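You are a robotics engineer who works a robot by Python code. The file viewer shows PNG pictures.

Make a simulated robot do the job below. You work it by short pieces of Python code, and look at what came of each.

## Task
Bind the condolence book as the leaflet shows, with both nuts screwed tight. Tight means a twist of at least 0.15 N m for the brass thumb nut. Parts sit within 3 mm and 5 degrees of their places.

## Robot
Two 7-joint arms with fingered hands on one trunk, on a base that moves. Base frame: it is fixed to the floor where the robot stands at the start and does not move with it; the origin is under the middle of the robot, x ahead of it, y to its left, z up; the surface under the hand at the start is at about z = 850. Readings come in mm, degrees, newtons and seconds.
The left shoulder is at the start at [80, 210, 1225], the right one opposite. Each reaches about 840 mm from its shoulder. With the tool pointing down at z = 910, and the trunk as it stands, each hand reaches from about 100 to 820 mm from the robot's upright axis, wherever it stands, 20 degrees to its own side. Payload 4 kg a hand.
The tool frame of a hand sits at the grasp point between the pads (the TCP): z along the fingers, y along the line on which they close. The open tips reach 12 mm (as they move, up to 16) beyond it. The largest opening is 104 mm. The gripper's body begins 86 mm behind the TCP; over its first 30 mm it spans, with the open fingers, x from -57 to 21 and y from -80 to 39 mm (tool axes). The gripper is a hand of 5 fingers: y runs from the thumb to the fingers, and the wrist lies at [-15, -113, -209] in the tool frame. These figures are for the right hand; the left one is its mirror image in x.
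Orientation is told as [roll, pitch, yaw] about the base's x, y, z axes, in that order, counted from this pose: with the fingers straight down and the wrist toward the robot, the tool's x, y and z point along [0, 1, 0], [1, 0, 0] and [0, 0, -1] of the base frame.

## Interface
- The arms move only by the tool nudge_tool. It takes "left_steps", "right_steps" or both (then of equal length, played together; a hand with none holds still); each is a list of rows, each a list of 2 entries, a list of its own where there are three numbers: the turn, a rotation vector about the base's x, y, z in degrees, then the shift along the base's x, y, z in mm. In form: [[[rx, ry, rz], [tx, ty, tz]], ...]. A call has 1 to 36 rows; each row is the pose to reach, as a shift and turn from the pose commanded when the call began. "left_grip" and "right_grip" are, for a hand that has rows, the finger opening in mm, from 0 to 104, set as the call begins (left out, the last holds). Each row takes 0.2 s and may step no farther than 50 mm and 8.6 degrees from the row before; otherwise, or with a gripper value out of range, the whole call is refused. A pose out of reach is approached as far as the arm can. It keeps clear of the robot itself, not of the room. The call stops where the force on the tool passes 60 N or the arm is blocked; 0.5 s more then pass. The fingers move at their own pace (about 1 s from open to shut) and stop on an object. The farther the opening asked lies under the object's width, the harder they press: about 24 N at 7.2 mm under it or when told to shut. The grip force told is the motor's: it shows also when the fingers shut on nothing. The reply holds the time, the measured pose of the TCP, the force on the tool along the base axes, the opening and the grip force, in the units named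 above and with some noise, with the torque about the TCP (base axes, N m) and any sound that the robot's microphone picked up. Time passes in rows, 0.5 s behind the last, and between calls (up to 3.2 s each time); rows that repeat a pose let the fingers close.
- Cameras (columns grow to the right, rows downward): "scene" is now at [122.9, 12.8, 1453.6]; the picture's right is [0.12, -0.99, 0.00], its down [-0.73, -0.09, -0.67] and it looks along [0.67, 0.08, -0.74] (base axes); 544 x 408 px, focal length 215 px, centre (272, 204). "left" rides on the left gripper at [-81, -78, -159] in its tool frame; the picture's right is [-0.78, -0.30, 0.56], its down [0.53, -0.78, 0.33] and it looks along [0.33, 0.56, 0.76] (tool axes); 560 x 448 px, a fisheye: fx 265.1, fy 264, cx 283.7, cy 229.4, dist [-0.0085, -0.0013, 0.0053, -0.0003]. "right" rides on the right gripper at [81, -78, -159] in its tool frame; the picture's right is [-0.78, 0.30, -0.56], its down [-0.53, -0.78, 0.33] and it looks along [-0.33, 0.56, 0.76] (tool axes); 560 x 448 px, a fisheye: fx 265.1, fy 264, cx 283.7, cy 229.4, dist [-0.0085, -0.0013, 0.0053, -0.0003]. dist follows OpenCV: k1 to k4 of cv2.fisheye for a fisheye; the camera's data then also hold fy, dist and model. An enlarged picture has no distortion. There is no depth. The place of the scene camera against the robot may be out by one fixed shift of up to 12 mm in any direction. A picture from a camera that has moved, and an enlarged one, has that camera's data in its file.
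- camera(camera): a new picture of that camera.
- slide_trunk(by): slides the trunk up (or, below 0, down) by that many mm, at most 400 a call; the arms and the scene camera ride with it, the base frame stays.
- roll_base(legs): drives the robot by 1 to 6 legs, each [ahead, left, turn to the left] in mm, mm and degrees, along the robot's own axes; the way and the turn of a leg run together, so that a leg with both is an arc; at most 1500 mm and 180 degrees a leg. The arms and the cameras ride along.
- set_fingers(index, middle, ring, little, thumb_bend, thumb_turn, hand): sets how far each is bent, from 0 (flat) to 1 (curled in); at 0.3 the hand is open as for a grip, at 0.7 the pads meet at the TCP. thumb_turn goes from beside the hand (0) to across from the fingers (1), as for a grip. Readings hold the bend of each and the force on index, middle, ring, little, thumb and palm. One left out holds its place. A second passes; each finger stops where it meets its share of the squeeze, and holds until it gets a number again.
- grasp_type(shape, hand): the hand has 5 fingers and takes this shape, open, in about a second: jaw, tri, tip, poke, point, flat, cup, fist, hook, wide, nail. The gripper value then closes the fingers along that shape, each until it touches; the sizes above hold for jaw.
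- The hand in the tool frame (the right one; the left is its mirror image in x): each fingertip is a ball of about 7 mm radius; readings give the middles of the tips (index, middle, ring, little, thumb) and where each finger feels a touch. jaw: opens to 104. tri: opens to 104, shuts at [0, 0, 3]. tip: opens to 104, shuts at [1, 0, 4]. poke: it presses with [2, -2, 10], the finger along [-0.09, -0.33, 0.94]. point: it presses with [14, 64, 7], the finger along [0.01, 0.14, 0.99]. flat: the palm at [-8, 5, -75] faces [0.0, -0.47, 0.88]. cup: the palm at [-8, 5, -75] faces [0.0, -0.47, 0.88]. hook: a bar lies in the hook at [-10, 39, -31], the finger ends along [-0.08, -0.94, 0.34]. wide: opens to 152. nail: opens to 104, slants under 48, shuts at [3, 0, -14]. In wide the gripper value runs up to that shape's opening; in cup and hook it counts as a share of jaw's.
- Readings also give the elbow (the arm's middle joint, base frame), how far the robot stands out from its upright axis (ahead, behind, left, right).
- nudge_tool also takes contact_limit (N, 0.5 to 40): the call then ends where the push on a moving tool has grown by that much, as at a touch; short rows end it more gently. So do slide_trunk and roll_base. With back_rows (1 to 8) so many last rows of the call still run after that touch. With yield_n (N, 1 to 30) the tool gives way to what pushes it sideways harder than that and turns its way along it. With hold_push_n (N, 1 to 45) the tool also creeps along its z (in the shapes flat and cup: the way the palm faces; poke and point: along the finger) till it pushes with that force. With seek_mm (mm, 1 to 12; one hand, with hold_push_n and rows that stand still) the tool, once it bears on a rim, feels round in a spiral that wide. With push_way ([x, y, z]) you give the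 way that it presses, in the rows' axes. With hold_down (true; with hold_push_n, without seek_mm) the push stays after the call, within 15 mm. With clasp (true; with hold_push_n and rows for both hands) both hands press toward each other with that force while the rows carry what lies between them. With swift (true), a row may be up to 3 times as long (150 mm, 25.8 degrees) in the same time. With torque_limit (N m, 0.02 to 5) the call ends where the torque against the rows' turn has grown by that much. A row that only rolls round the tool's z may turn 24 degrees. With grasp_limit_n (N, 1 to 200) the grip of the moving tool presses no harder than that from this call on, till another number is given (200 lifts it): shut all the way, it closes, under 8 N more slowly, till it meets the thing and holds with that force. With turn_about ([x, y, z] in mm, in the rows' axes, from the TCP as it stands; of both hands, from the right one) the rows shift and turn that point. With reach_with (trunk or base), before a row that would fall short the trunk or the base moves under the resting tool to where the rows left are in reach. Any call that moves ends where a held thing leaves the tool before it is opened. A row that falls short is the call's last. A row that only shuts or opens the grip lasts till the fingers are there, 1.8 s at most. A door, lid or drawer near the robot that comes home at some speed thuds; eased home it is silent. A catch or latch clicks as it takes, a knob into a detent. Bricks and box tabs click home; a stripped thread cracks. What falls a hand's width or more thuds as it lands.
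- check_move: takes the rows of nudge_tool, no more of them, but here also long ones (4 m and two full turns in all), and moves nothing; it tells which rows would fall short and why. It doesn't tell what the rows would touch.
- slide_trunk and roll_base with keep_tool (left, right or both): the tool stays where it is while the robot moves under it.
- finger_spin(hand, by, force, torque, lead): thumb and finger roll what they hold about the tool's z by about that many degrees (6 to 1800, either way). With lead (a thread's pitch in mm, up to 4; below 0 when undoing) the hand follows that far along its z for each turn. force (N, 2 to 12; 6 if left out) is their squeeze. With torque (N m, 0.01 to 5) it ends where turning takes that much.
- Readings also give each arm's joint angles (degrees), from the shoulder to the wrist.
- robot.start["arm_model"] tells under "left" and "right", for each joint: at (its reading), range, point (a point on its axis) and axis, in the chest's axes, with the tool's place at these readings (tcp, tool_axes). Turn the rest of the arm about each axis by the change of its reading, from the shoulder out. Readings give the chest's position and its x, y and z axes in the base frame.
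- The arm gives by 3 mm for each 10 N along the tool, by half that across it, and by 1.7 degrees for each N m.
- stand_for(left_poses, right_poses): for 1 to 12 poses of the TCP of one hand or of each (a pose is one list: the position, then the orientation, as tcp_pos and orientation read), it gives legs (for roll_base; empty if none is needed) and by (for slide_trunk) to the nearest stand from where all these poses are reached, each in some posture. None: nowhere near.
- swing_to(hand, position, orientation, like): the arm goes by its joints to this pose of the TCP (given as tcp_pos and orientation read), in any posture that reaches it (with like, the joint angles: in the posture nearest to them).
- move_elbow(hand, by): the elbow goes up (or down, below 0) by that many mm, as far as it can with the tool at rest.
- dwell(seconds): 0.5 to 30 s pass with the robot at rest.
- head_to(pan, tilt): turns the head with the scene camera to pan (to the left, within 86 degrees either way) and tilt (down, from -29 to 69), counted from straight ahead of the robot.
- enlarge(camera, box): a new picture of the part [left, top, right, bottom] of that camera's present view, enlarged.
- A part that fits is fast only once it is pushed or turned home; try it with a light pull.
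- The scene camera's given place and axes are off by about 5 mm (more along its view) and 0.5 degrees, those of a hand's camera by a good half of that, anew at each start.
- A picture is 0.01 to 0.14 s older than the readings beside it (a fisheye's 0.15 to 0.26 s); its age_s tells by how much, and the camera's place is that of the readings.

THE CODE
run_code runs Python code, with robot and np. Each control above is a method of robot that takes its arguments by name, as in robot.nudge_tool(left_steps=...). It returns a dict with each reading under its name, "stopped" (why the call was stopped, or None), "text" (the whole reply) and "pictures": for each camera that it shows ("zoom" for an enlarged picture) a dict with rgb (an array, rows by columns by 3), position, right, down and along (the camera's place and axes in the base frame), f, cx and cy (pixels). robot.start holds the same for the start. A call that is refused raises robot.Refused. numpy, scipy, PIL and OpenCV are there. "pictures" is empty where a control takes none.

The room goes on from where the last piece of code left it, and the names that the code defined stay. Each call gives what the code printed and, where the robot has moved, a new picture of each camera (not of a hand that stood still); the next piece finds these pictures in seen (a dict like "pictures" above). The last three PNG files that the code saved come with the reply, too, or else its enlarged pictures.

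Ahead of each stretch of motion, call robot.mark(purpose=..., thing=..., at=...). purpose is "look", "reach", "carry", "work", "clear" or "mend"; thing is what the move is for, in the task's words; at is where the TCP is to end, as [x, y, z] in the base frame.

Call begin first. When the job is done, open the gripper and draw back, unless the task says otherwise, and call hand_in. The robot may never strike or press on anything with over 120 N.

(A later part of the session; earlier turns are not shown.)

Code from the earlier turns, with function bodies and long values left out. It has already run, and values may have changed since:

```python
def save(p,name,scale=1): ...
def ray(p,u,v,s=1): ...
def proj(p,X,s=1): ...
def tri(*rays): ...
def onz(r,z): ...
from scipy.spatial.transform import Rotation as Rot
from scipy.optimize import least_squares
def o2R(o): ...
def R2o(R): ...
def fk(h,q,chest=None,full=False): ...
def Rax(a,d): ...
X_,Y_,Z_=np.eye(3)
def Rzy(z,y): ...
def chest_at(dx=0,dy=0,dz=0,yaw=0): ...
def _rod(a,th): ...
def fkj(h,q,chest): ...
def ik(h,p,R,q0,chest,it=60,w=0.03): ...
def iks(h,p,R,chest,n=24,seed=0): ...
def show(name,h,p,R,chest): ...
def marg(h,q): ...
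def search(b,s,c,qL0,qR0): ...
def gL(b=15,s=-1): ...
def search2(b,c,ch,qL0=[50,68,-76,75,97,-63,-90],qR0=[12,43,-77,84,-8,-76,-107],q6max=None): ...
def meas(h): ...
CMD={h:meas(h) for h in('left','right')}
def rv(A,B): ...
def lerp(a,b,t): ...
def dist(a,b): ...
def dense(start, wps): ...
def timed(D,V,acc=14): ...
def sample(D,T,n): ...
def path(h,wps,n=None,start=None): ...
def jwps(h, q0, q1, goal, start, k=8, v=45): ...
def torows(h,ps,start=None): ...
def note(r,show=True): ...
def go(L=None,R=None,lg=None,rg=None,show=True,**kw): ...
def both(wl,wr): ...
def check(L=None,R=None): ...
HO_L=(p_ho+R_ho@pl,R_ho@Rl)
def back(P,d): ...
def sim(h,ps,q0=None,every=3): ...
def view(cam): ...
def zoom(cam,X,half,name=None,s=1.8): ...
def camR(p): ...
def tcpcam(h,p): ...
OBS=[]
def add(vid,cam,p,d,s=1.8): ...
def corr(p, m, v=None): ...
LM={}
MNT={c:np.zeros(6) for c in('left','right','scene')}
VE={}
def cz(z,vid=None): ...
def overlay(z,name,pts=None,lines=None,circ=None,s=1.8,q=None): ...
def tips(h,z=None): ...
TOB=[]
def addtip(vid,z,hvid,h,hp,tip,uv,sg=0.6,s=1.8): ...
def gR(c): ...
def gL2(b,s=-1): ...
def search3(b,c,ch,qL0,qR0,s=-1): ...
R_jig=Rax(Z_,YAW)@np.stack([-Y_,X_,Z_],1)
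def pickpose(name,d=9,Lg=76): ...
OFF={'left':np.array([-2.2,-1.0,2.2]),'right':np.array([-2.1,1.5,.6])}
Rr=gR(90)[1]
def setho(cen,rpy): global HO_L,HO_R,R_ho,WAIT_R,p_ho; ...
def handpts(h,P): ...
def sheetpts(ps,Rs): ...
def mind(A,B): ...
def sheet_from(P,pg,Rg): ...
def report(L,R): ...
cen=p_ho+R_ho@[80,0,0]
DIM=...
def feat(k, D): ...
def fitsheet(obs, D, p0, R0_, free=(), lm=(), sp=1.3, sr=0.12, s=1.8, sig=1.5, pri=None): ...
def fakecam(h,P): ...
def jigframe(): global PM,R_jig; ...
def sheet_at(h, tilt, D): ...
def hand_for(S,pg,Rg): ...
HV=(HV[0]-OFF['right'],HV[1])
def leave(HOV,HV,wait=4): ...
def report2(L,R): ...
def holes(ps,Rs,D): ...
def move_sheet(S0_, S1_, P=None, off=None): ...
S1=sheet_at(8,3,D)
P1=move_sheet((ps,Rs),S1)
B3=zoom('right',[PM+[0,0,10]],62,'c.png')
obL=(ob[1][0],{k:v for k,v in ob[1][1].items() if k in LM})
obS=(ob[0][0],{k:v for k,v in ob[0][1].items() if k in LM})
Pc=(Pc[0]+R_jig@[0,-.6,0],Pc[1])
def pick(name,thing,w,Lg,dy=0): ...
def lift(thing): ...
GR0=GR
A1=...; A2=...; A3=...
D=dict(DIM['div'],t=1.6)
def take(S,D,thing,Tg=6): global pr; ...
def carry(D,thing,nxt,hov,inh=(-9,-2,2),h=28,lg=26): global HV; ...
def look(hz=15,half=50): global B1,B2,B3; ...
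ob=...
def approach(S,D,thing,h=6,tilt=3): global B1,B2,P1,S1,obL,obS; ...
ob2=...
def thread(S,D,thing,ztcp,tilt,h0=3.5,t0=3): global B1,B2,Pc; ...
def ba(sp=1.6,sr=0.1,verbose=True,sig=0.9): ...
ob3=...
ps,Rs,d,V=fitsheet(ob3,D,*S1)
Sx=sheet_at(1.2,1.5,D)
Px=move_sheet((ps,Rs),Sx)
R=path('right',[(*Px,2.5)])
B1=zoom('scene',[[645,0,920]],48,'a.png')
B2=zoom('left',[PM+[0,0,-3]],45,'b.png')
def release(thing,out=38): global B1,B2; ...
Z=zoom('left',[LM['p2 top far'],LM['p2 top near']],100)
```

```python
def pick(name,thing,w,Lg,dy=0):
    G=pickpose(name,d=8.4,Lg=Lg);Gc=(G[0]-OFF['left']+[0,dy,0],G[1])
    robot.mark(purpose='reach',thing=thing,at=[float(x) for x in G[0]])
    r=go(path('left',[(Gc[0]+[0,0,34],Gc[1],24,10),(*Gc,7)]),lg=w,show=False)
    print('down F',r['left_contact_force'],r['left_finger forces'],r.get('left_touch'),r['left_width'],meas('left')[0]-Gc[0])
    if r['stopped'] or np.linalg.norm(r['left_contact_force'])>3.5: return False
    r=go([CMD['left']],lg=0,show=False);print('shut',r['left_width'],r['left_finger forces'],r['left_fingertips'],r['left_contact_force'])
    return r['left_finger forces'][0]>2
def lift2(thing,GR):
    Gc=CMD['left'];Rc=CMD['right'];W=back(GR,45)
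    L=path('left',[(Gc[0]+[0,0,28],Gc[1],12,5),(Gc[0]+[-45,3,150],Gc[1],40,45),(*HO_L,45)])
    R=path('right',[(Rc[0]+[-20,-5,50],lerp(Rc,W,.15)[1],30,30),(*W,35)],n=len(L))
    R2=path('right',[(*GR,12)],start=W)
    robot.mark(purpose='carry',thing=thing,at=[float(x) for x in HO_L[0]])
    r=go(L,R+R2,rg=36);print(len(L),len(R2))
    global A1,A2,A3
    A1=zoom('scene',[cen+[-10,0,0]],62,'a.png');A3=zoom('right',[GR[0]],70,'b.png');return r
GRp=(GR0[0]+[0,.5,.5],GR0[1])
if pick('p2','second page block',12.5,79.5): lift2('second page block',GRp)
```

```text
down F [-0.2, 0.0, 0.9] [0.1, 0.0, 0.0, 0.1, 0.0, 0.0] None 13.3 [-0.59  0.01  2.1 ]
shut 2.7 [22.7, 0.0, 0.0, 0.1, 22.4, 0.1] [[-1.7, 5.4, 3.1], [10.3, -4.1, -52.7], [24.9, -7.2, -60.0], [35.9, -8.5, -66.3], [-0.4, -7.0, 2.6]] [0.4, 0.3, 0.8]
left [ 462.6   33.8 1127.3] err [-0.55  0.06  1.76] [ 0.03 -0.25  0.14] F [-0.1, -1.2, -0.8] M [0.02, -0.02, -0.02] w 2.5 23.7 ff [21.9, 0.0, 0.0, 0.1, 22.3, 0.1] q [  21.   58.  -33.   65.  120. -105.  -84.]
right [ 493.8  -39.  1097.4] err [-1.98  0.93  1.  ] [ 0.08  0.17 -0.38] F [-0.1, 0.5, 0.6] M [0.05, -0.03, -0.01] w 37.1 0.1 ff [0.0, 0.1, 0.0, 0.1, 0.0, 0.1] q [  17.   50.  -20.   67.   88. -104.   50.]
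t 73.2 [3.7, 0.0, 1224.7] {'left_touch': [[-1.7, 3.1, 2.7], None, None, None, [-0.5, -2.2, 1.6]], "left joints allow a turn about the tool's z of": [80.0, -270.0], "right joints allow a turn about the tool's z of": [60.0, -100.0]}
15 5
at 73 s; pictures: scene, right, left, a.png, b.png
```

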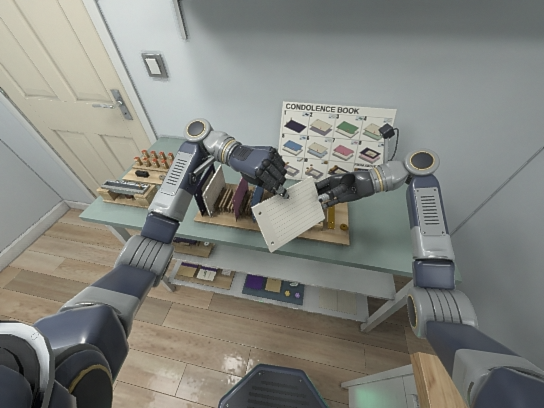

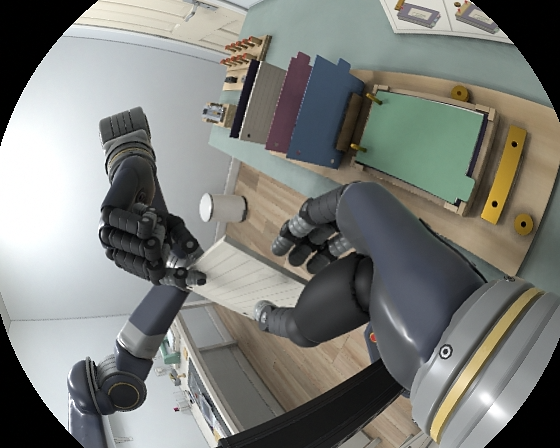

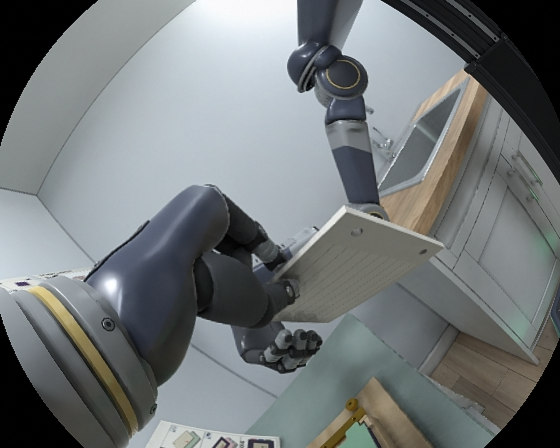

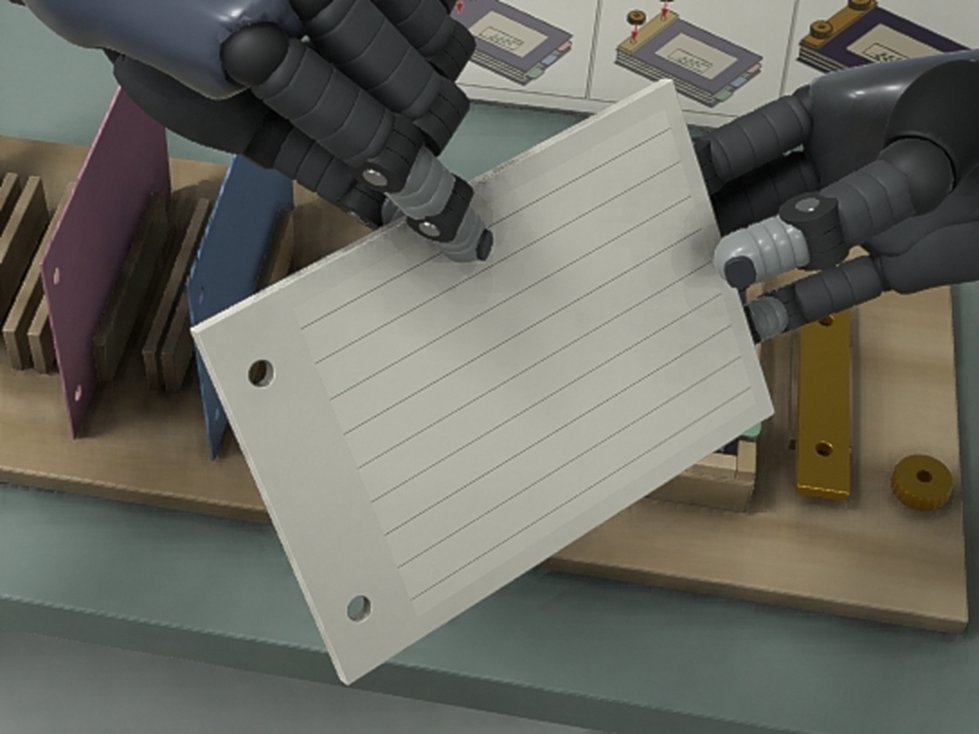

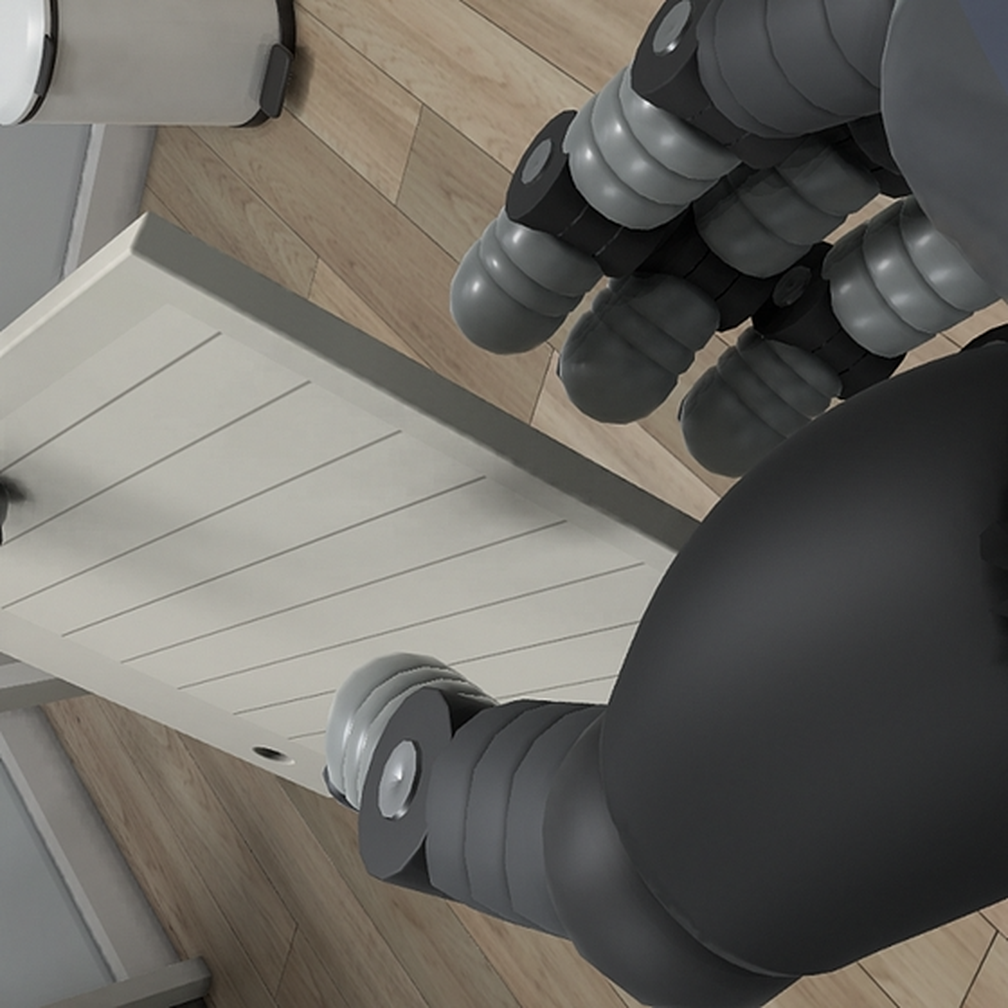

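```python
def grip_right(thing):
    robot.mark(purpose='reach',thing=thing,at=[float(x) for x in CMD['right'][0]])
    r=go(None,[CMD['right']]*2,rg=0,show=False);print(r['right_width'],r['right_finger forces'],r['right_fingertips'],r['right_contact_force'],r['left_contact_force'])
    return r['right_finger forces'][4]>10 and r.get('right_touch') is not None
def carry(D,thing,nxt,hov,inh=(-9,-2,2),h=28,lg=26):
    global HV
    Rg=Rot.from_rotvec(inh,degrees=True).as_matrix().T@Rr
    HV=hand_for(sheet_at(h,3,D),np.array([D['Ls']-7,8,0]),Rg);HV=(HV[0]-OFF['right'],HV[1])
    Gn=pickpose(nxt,d=8.4,Lg=80) if isinstance(nxt,str) else nxt;HOV=(Gn[0]+hov-OFF['left'],Gn[1])
    L,R=leave(HOV,HV)
    robot.mark(purpose='carry',thing=thing,at=[float(x) for x in HV[0]])
    r=go(L+[L[-1]]*2,R+[R[-1]]*2,lg=lg);print(r['right_fingertips']);return sheet_at(h,3,D)
D=DIM['page'];D.update(Ls=161.3,W=112.1)
if grip_right('second page block'):
    S=carry(D,'second page block','blue',[0,25,70],inh=(-9,-4.5,2.5),h=20);look(16,52)
```

```text
1.8 [11.8, 6.5, 2.4, 0.6, 21.4, 0.1] [[7.1, 5.9, 2.8], [-10.3, 5.1, 4.4], [-27.1, 4.1, 0.7], [-42.7, 3.2, -12.4], [1.2, -8.7, 2.3]] [-0.3, -0.2, 0.9] [0.5, 0.1, -0.7]
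left [ 649.5  156.7 1038.9] err [-0.46 -3.03  1.93] [-0.09  0.11 -0.2 ] F [0.1, 0.0, -1.0] M [-0.03, 0.0, -0.03] w 28.6 0.0 ff [0.0, 0.0, 0.0, 0.0, 0.1, 0.1] q [ 28.  70. -47.  58.  81. -83. -85.]
right [646.8 -76.3 954.7] err [-2.03  0.28  0.58] [-0.36  0.37 -0.35] F [-0.4, 0.1, 0.3] M [-0.04, 0.0, 0.01] w 0.2 24.2 ff [14.1, 7.1, 1.5, 0.1, 22.1, 0.0] q [ 17.  51. -22.  46.  70. -83.  89.]
t 80.0 [4.0, 0.1, 1225.1] {'left_mean force': [-0.08, -0.4, -0.17], 'right_mean force': [-0.04, 0.03, 0.46], 'right_touch': [[4.6, 3.1, 4.3], [-11.8, -1.1, 3.4], [-26.5, -4.6, -1.1], None, [-0.4, -4.0, 1.5]], "left joints allow a turn about the tool's z of": [90.0, -260.0], "right joints allow a turn about the tool's z of": [30.0, -120.0]}
[[5.1, 6.9, 4.1], [-13.4, 2.8, 2.9], [-28.2, 0.6, -0.8], [-41.5, 2.2, -13.1], [0.4, -7.8, 1.9]]
at 80 s; pictures: scene, right, left, a.png, b.png, c.png
```

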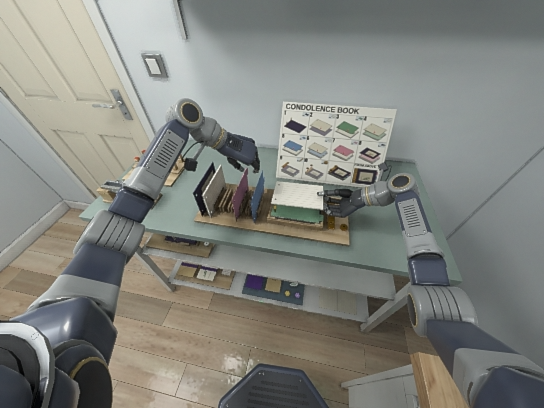

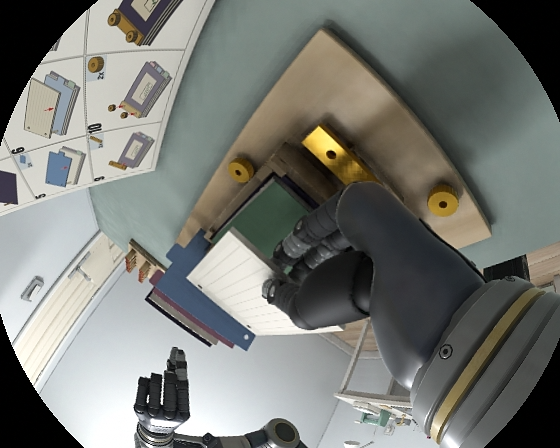

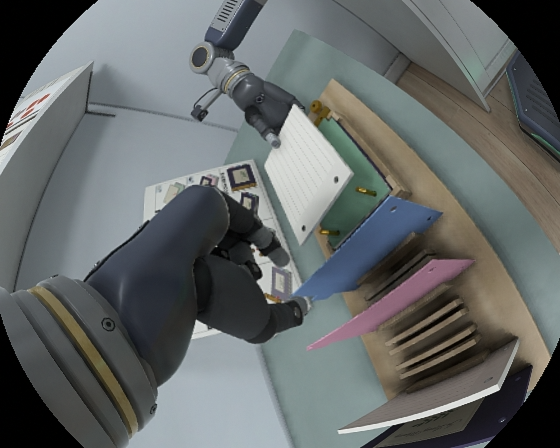

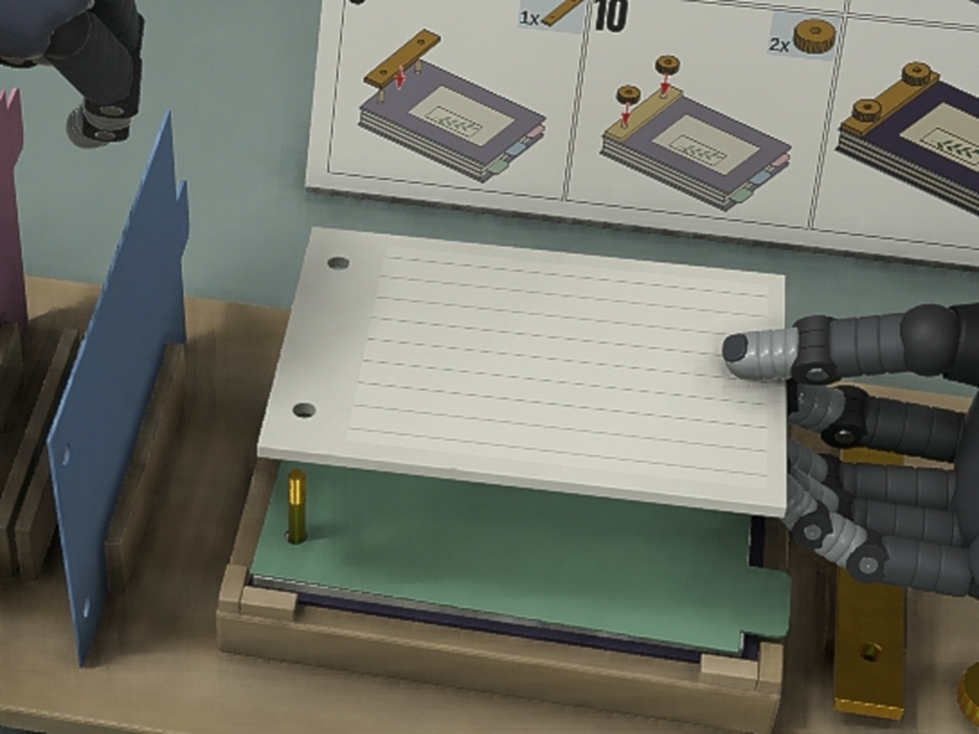

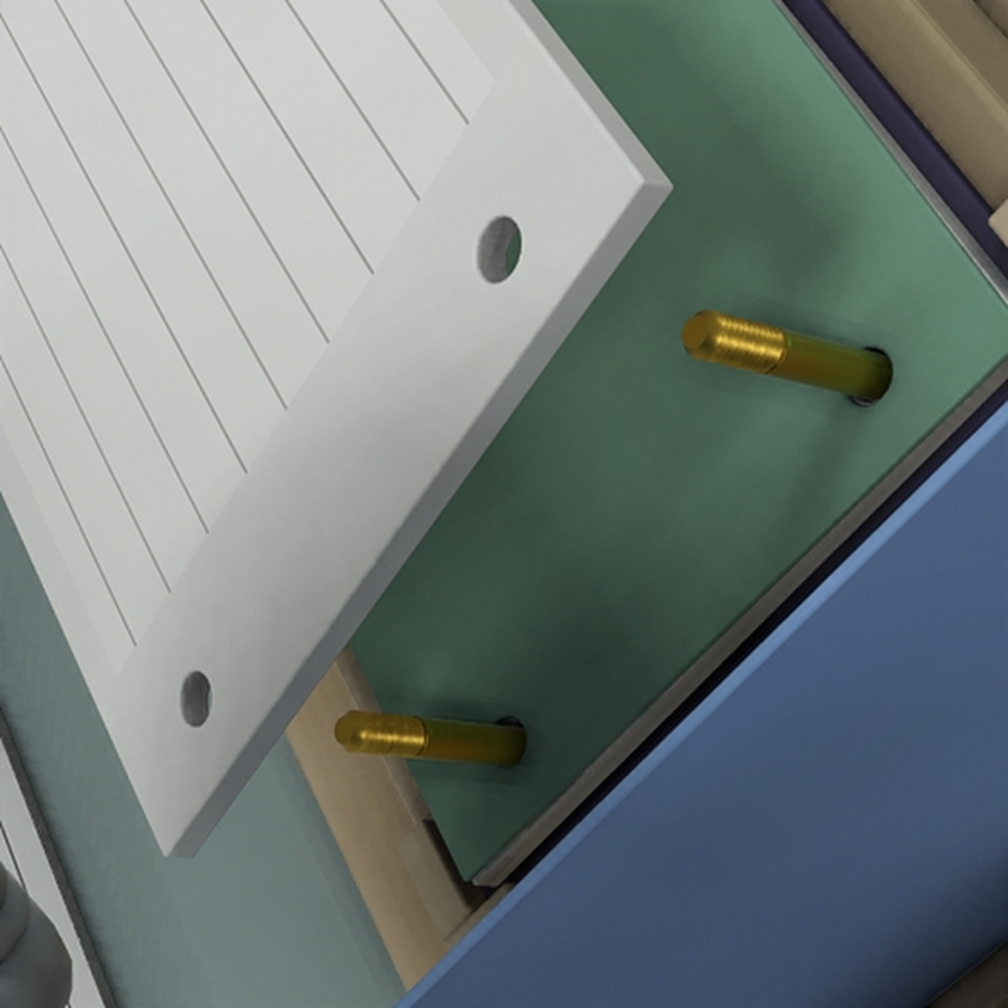

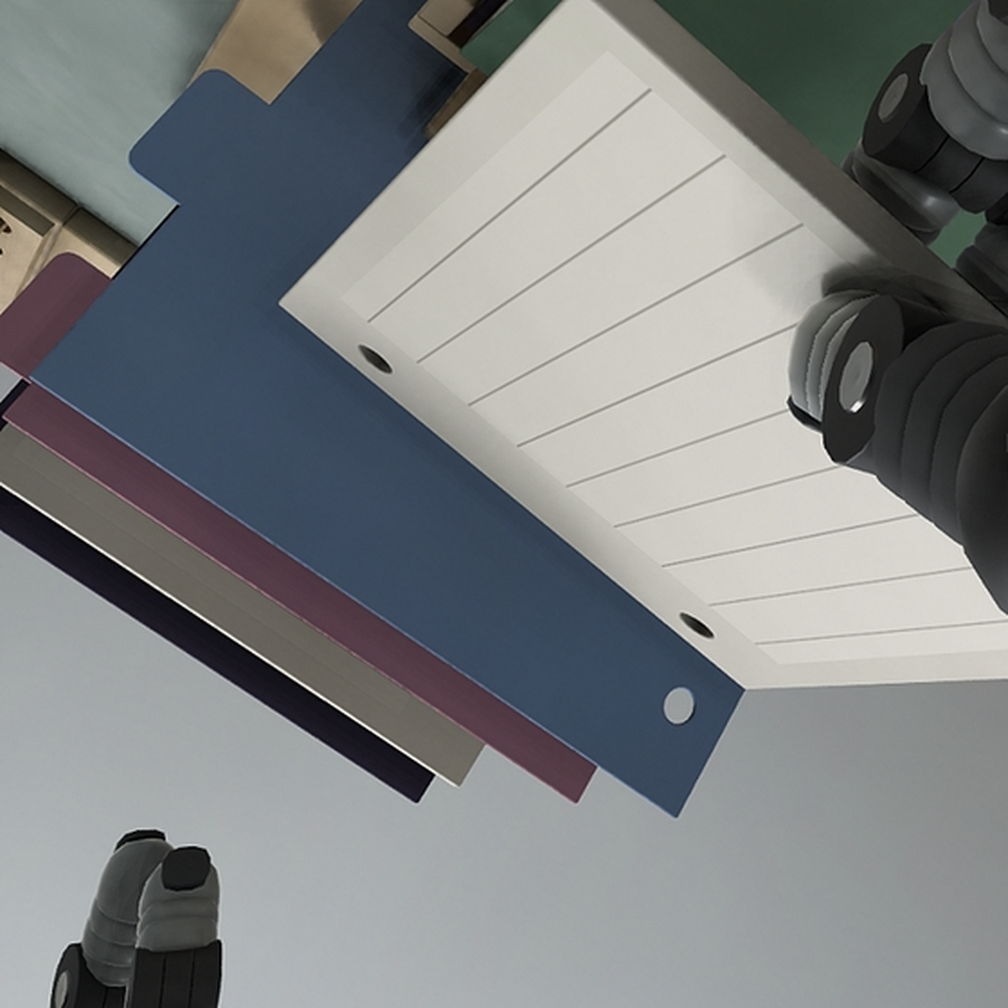

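```python
ob=[(B1,{'stu':(312,227),'ftu':(786,275),'sbu':(258,446),'sbd':(258,457),'fbu':(786,505),'fbd':(784,517),'htu':(338,262),'hbu':(304,410),'PN':(296,473),'SHn':(871,652),'blue top near':(48,442)}),
(B2,{'sbu':(644,181),'sbd':(673,186),'stu':(168,857),'std':(193,856),'hbu':(499,248),'htu':(196,698),'PN':(694,335),'PF':(345,731)}),
(B3,{'stu':(279,303),'htu':(374,359),'hbu':(696,625),'blue top near':(677,816)})]
ps,Rs,d,V=fitsheet(ob,D,*S);holes(ps,Rs,D)
print('in hand',Rs.T@(CMD['right'][0]-ps),Rs.T@rv(Rs@Rr,CMD['right'][1]))
def approach(S,D,thing,h=6,tilt=3):
    global S1,P1,obL,obS,B1,B2
    S1=sheet_at(h,tilt,D);P1=move_sheet(S,S1);print(P1[0])
    obL=(ob[1][0],{k:v for k,v in ob[1][1].items() if k in LM});obS=(ob[0][0],{k:v for k,v in ob[0][1].items() if k in LM})
    robot.mark(purpose='carry',thing=thing,at=[float(x) for x in P1[0]])
    R=path('right',[(*P1,12)]);r=go(None,R+[R[-1]]*2,show=False);print(r['stopped'],r['right_contact_force'],r['right_finger forces'],meas('right')[0]-P1[0])
    B1=zoom('scene',[[645,0,925]],48,'a.png');B2=zoom('left',[PM+[0,0,3]],50,'b.png')
approach((ps,Rs),D,'second page block',h=6.5)
```

```text
rms 0.73 [] {}
   left [ 0.25 -0.75 -0.32  0.    0.03 -0.02]
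   right [ 0.22  1.42  2.85  0.16 -0.01 -0.01]
   scene [ 0.44 -0.15 -0.08  0.   -0.    0.01]
PN hole - post (L,T,up) [ 3.03 -2.91 30.72]
PF hole - post (L,T,up) [ 0.76 -3.14 25.4 ]
sheet turn about L,T,N [-4.03 -0.3   1.75]
in hand [153.31  10.91  -1.93] [-13.1   -1.75   3.98]
[647.74 -74.72 939.82]
None [-0.6, 1.2, -0.5] [14.0, 7.3, 1.8, 0.1, 22.4, 0.0] [-2.74  0.32  0.68]
at 81 s; pictures: scene, right, a.png, b.png
```

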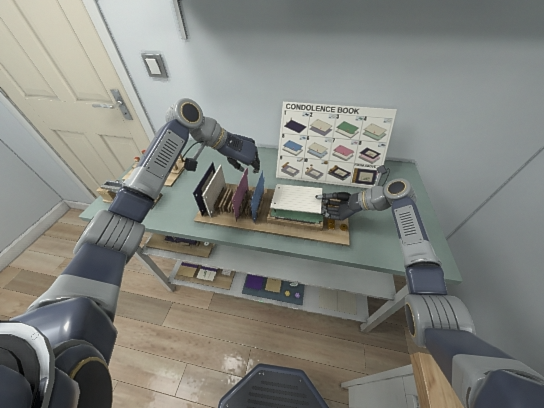

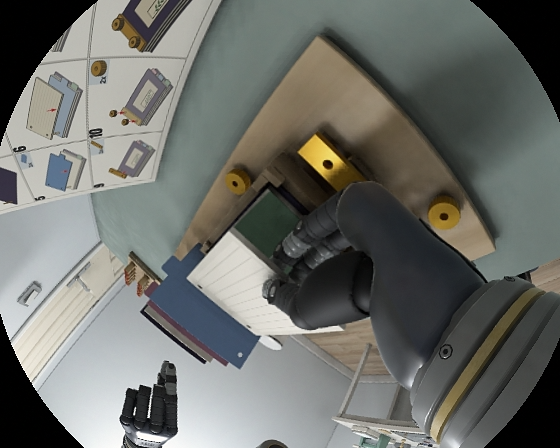

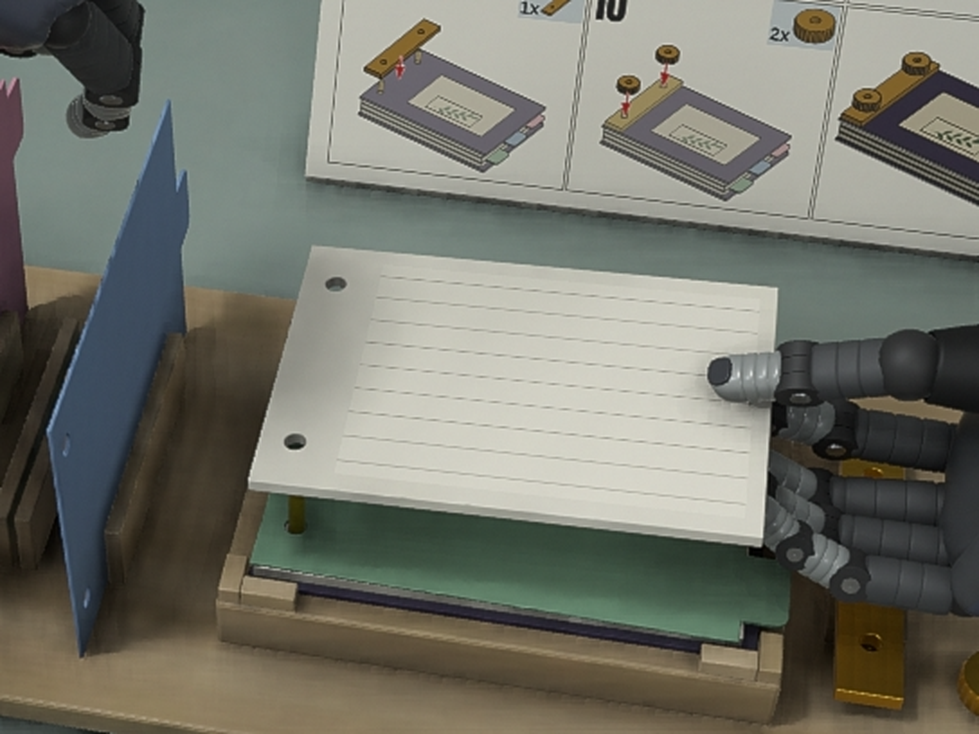

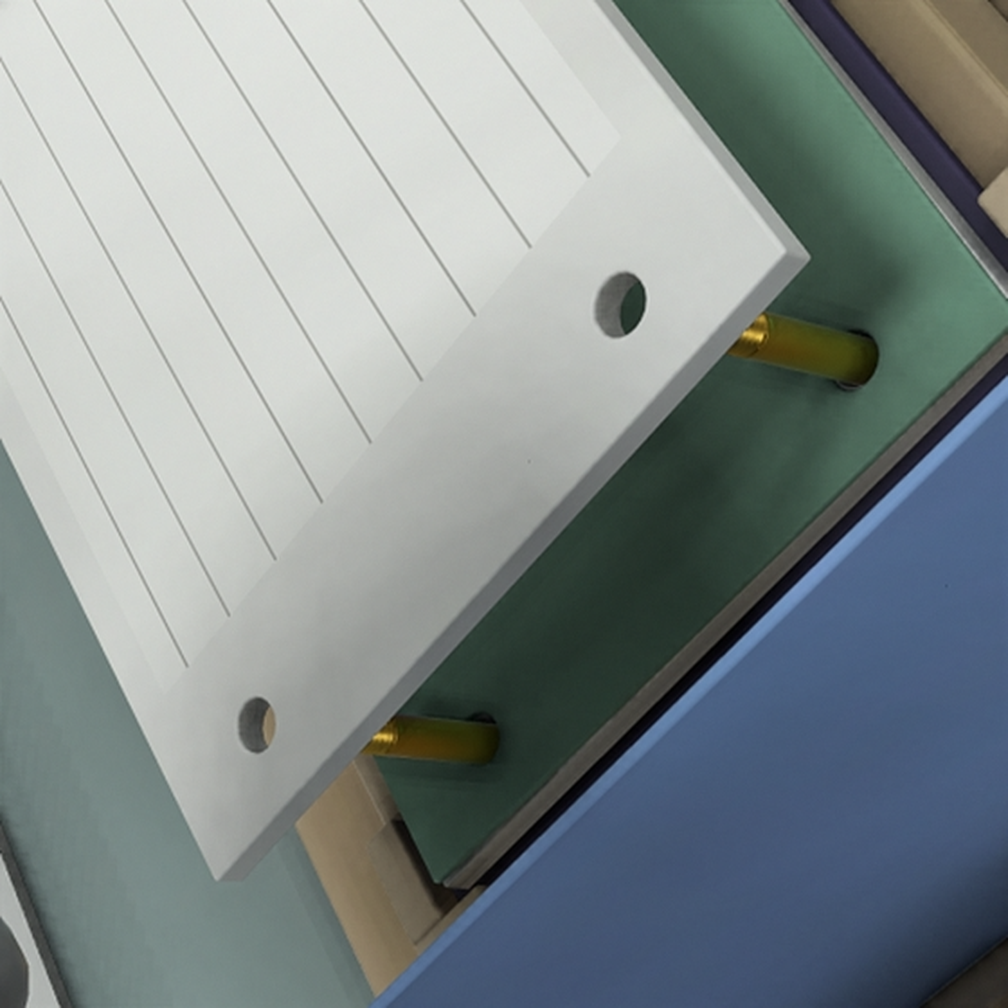

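```python
ob2=[(B1,{'stu':(312,246),'ftu':(778,288),'sbu':(250,480),'sbd':(250,490),'fbu':(764,534),'fbd':(762,546),'htu':(336,284),'hbu':(295,441),'SHn':(871,642),'blue top near':(48,432)}),
(B2,{'sbu':(785,252),'sbd':(810,258),'stu':(217,881),'std':(240,880),'hbu':(620,304),'htu':(257,725)}),obL,obS]
ps,Rs,d,V=fitsheet(ob2,D,*S1);holes(ps,Rs,D)
```

```text
rms 0.78 [] {}
   left [ 0.12 -0.53  0.01 -0.01  0.05  0.02]
   scene [ 0.3  -0.17 -0.3   0.01 -0.01 -0.  ]
PN hole - post (L,T,up) [-0.16  0.22  7.05]
PF hole - post (L,T,up) [-0.23  0.21  7.46]
sheet turn about L,T,N [ 0.35 -2.91  0.04]
at 81 s; pictures: none, as the robot has not moved
```

```python
def thread(S,D,thing,ztcp,tilt,t0=3):
    global Pc,B1,B2
    hf=ztcp-PM[2]-(D['Ls']-7-D['hL'])*np.sin(np.radians(tilt));h0=D['t']/2+2
    Pa=move_sheet(S,sheet_at(h0,t0,D));Pb=move_sheet(S,sheet_at(-3,t0+(tilt-t0)*.3,D));Pc=move_sheet(S,sheet_at(hf,tilt,D));print('h',round(hf,1),Pa[0],Pb[0],Pc[0])
    robot.mark(purpose='carry',thing=thing,at=[float(x) for x in Pc[0]])
    r=go(None,path('right',[(*Pa,2.5),(*Pb,3,2),(*Pc,5)]),show=False);print(r['stopped'],r['right_contact_force'],r['right_torque'],r['right_finger forces'])
    B1=zoom('scene',[[645,0,920]],48,'a.png');B2=zoom('left',[PM+[0,0,-3]],50,'b.png')
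thread((ps,Rs),D,'second page block',936,8.5)
```

```text
h -13.2 [647.42 -74.88 937.04] [647.44 -74.65 933.79] [647.51 -73.66 932.98]
None [0.2, -0.1, 0.1] [0.0, 0.0, 0.03] [14.5, 7.9, 2.0, 0.0, 24.1, 0.0]
at 83 s; pictures: scene, right, a.png, b.png
```

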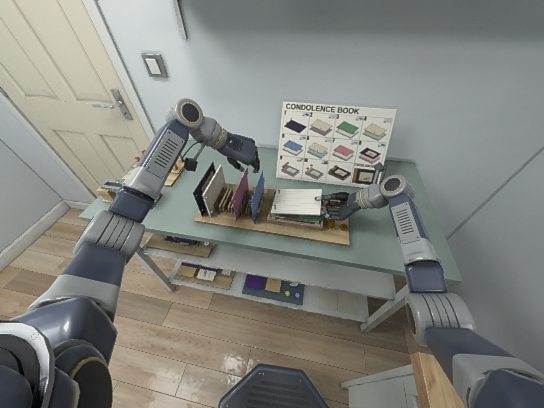

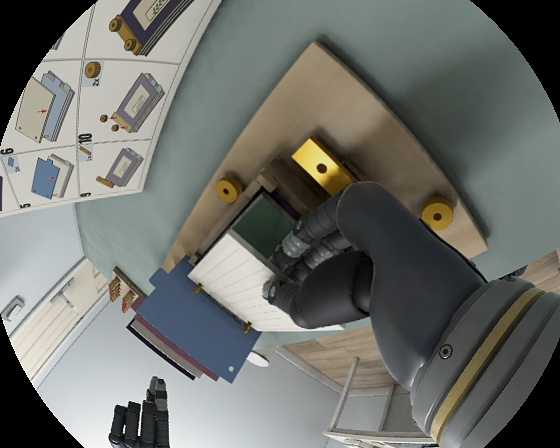

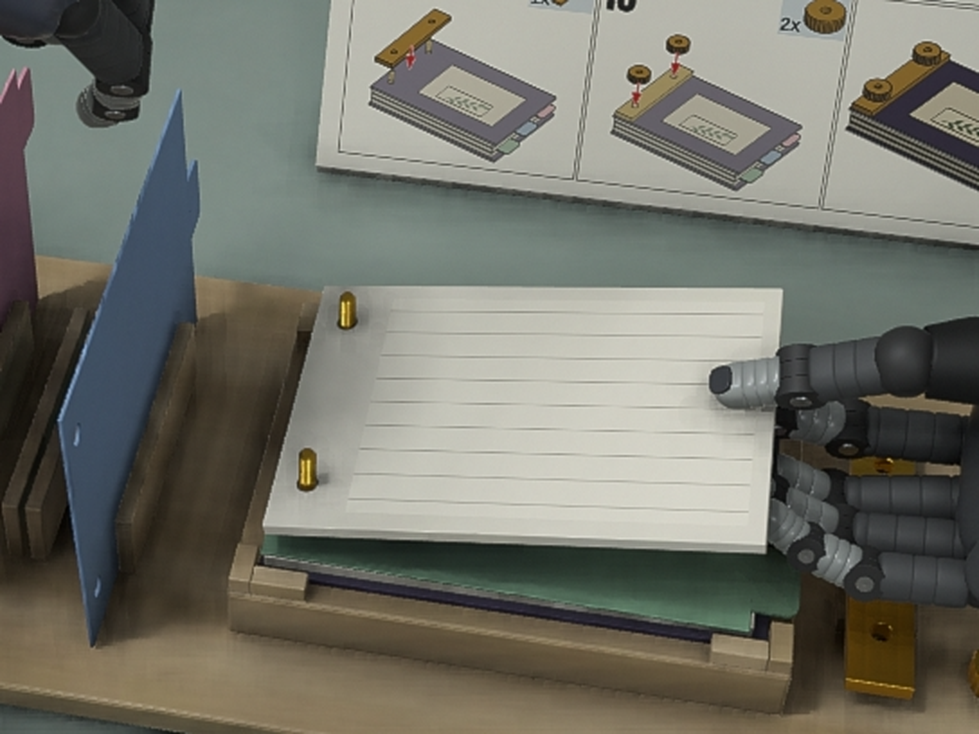

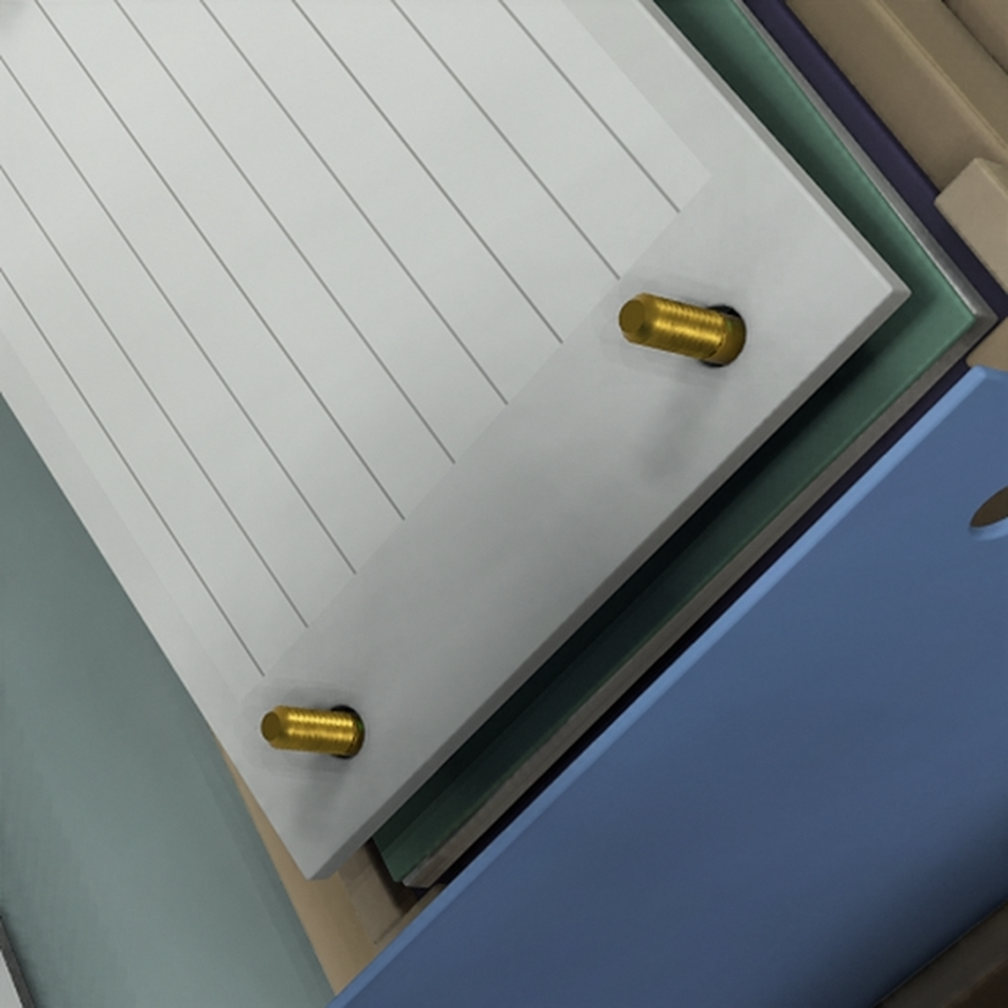

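```python
release('second page block',out=34)
print('left true-cmd',tcpcam('left',B2)[0]+V['left'][:3]-CMD['left'][0])
```

```text
None [0.4, 0.2, 0.2] [0.0, 0.0, 0.0, 0.0, 0.1, 0.0] [] 
left true-cmd [-1.51 -2.21  1.95]
at 86 s; pictures: scene, right, a.png, b.png
```

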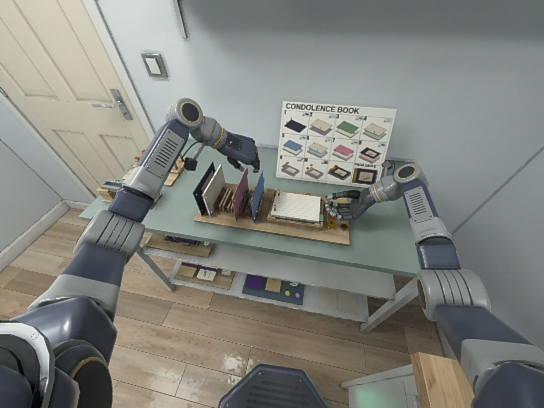

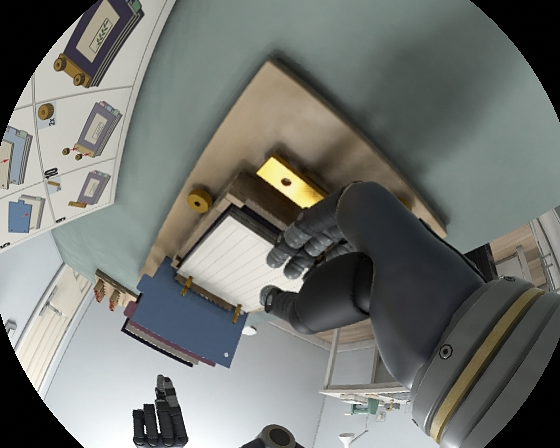

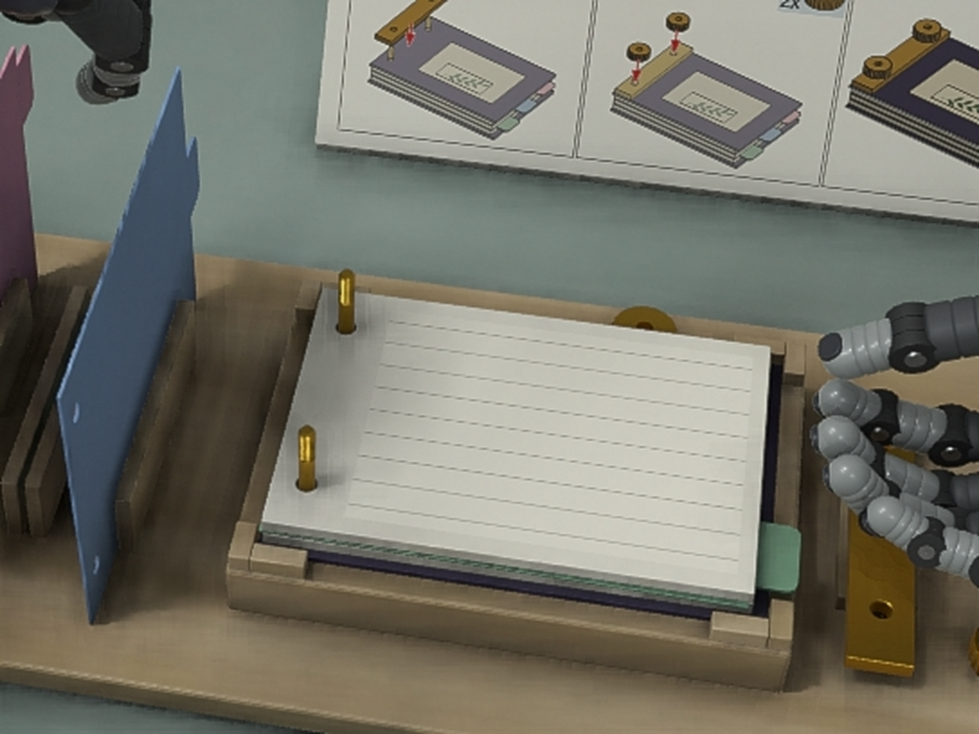

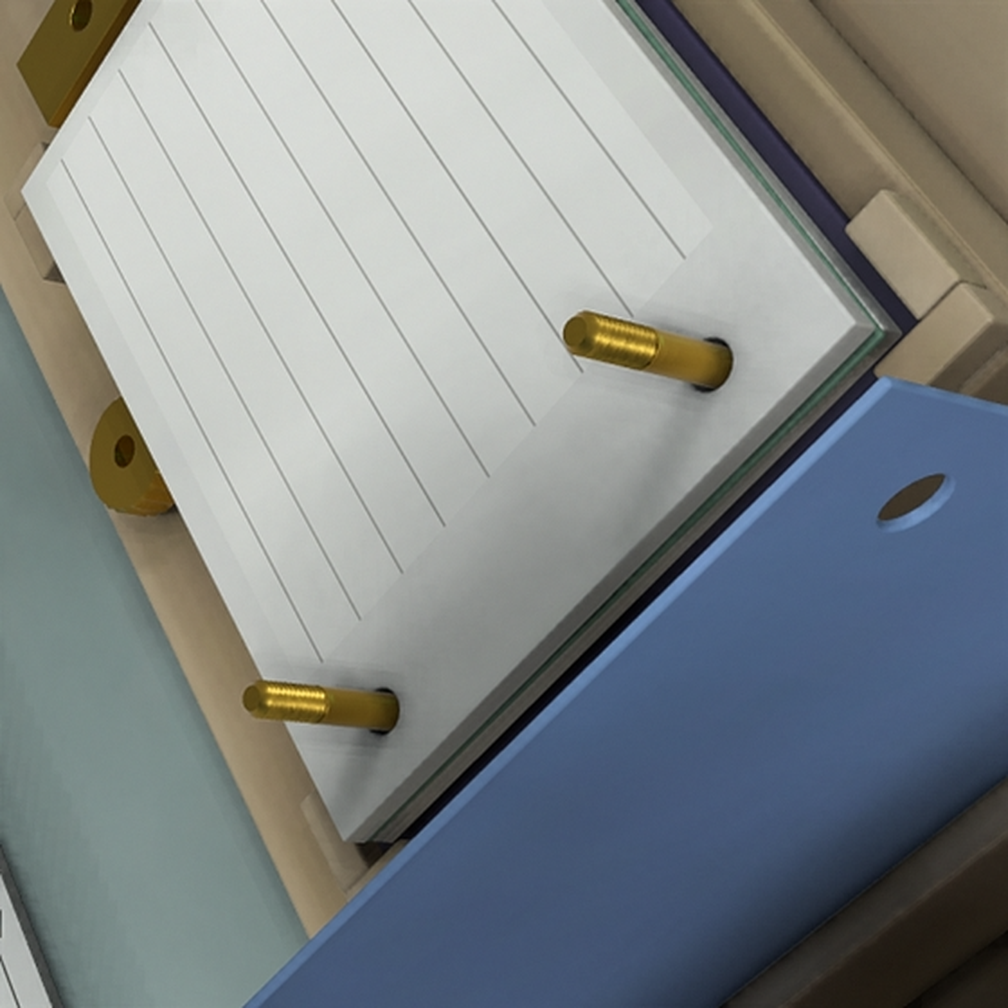

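```python
OFF['left']=np.array([-1.2,-1.5,2.2])
GRd=(np.array([495.5,-38.6,1097.8]),Rot.from_rotvec([1.5,-4,-1.6],degrees=True).as_matrix()@GR0[1])
if pick('blue','blue divider',12,82): lift2('blue divider',GRd)
```

```text
down F [0.9, 0.5, -0.3] [0.0, 0.0, 0.0, 0.0, 0.0, 0.0] None 11.1 [-0.05 -0.78  2.03]
shut 0.2 [7.9, 0.0, 0.0, 0.0, 7.7, 0.0] [[-1.9, 5.5, 4.1], [8.8, -4.3, -48.0], [24.8, -7.3, -55.8], [36.4, -7.8, -62.0], [-1.0, -7.1, 2.9]] [-0.4, -0.1, -0.9]
left [ 463.5   33.3 1127.5] err [ 0.35 -0.44  1.96] [ 0.05  0.05 -0.17] F [-0.3, -1.0, -1.0] M [0.01, 0.0, -0.02] w 0.2 23.5 ff [22.7, 0.0, 0.0, 0.0, 22.8, 0.1] q [  20.   58.  -34.   65.  120. -105.  -84.]
right [ 493.3  -38.8 1099.9] err [-2.2 -0.2  2.1] [ 0.12  0.26 -0.04] F [-0.5, -0.6, 0.3] M [0.02, -0.01, 0.0] w 36.0 0.0 ff [0.1, 0.0, 0.0, 0.0, 0.0, 0.1] q [  17.   48.  -19.   70.   88. -102.   47.]
t 93.2 [4.2, -0.1, 1225.3] {'left_touch': [[-0.5, 1.0, 2.6], None, None, None, [-0.7, -1.2, 3.3]], "left joints allow a turn about the tool's z of": [80.0, -270.0], "right joints allow a turn about the tool's z of": [70.0, -100.0]}
15 5
at 93 s; pictures: scene, right, left, a.png, b.png
```

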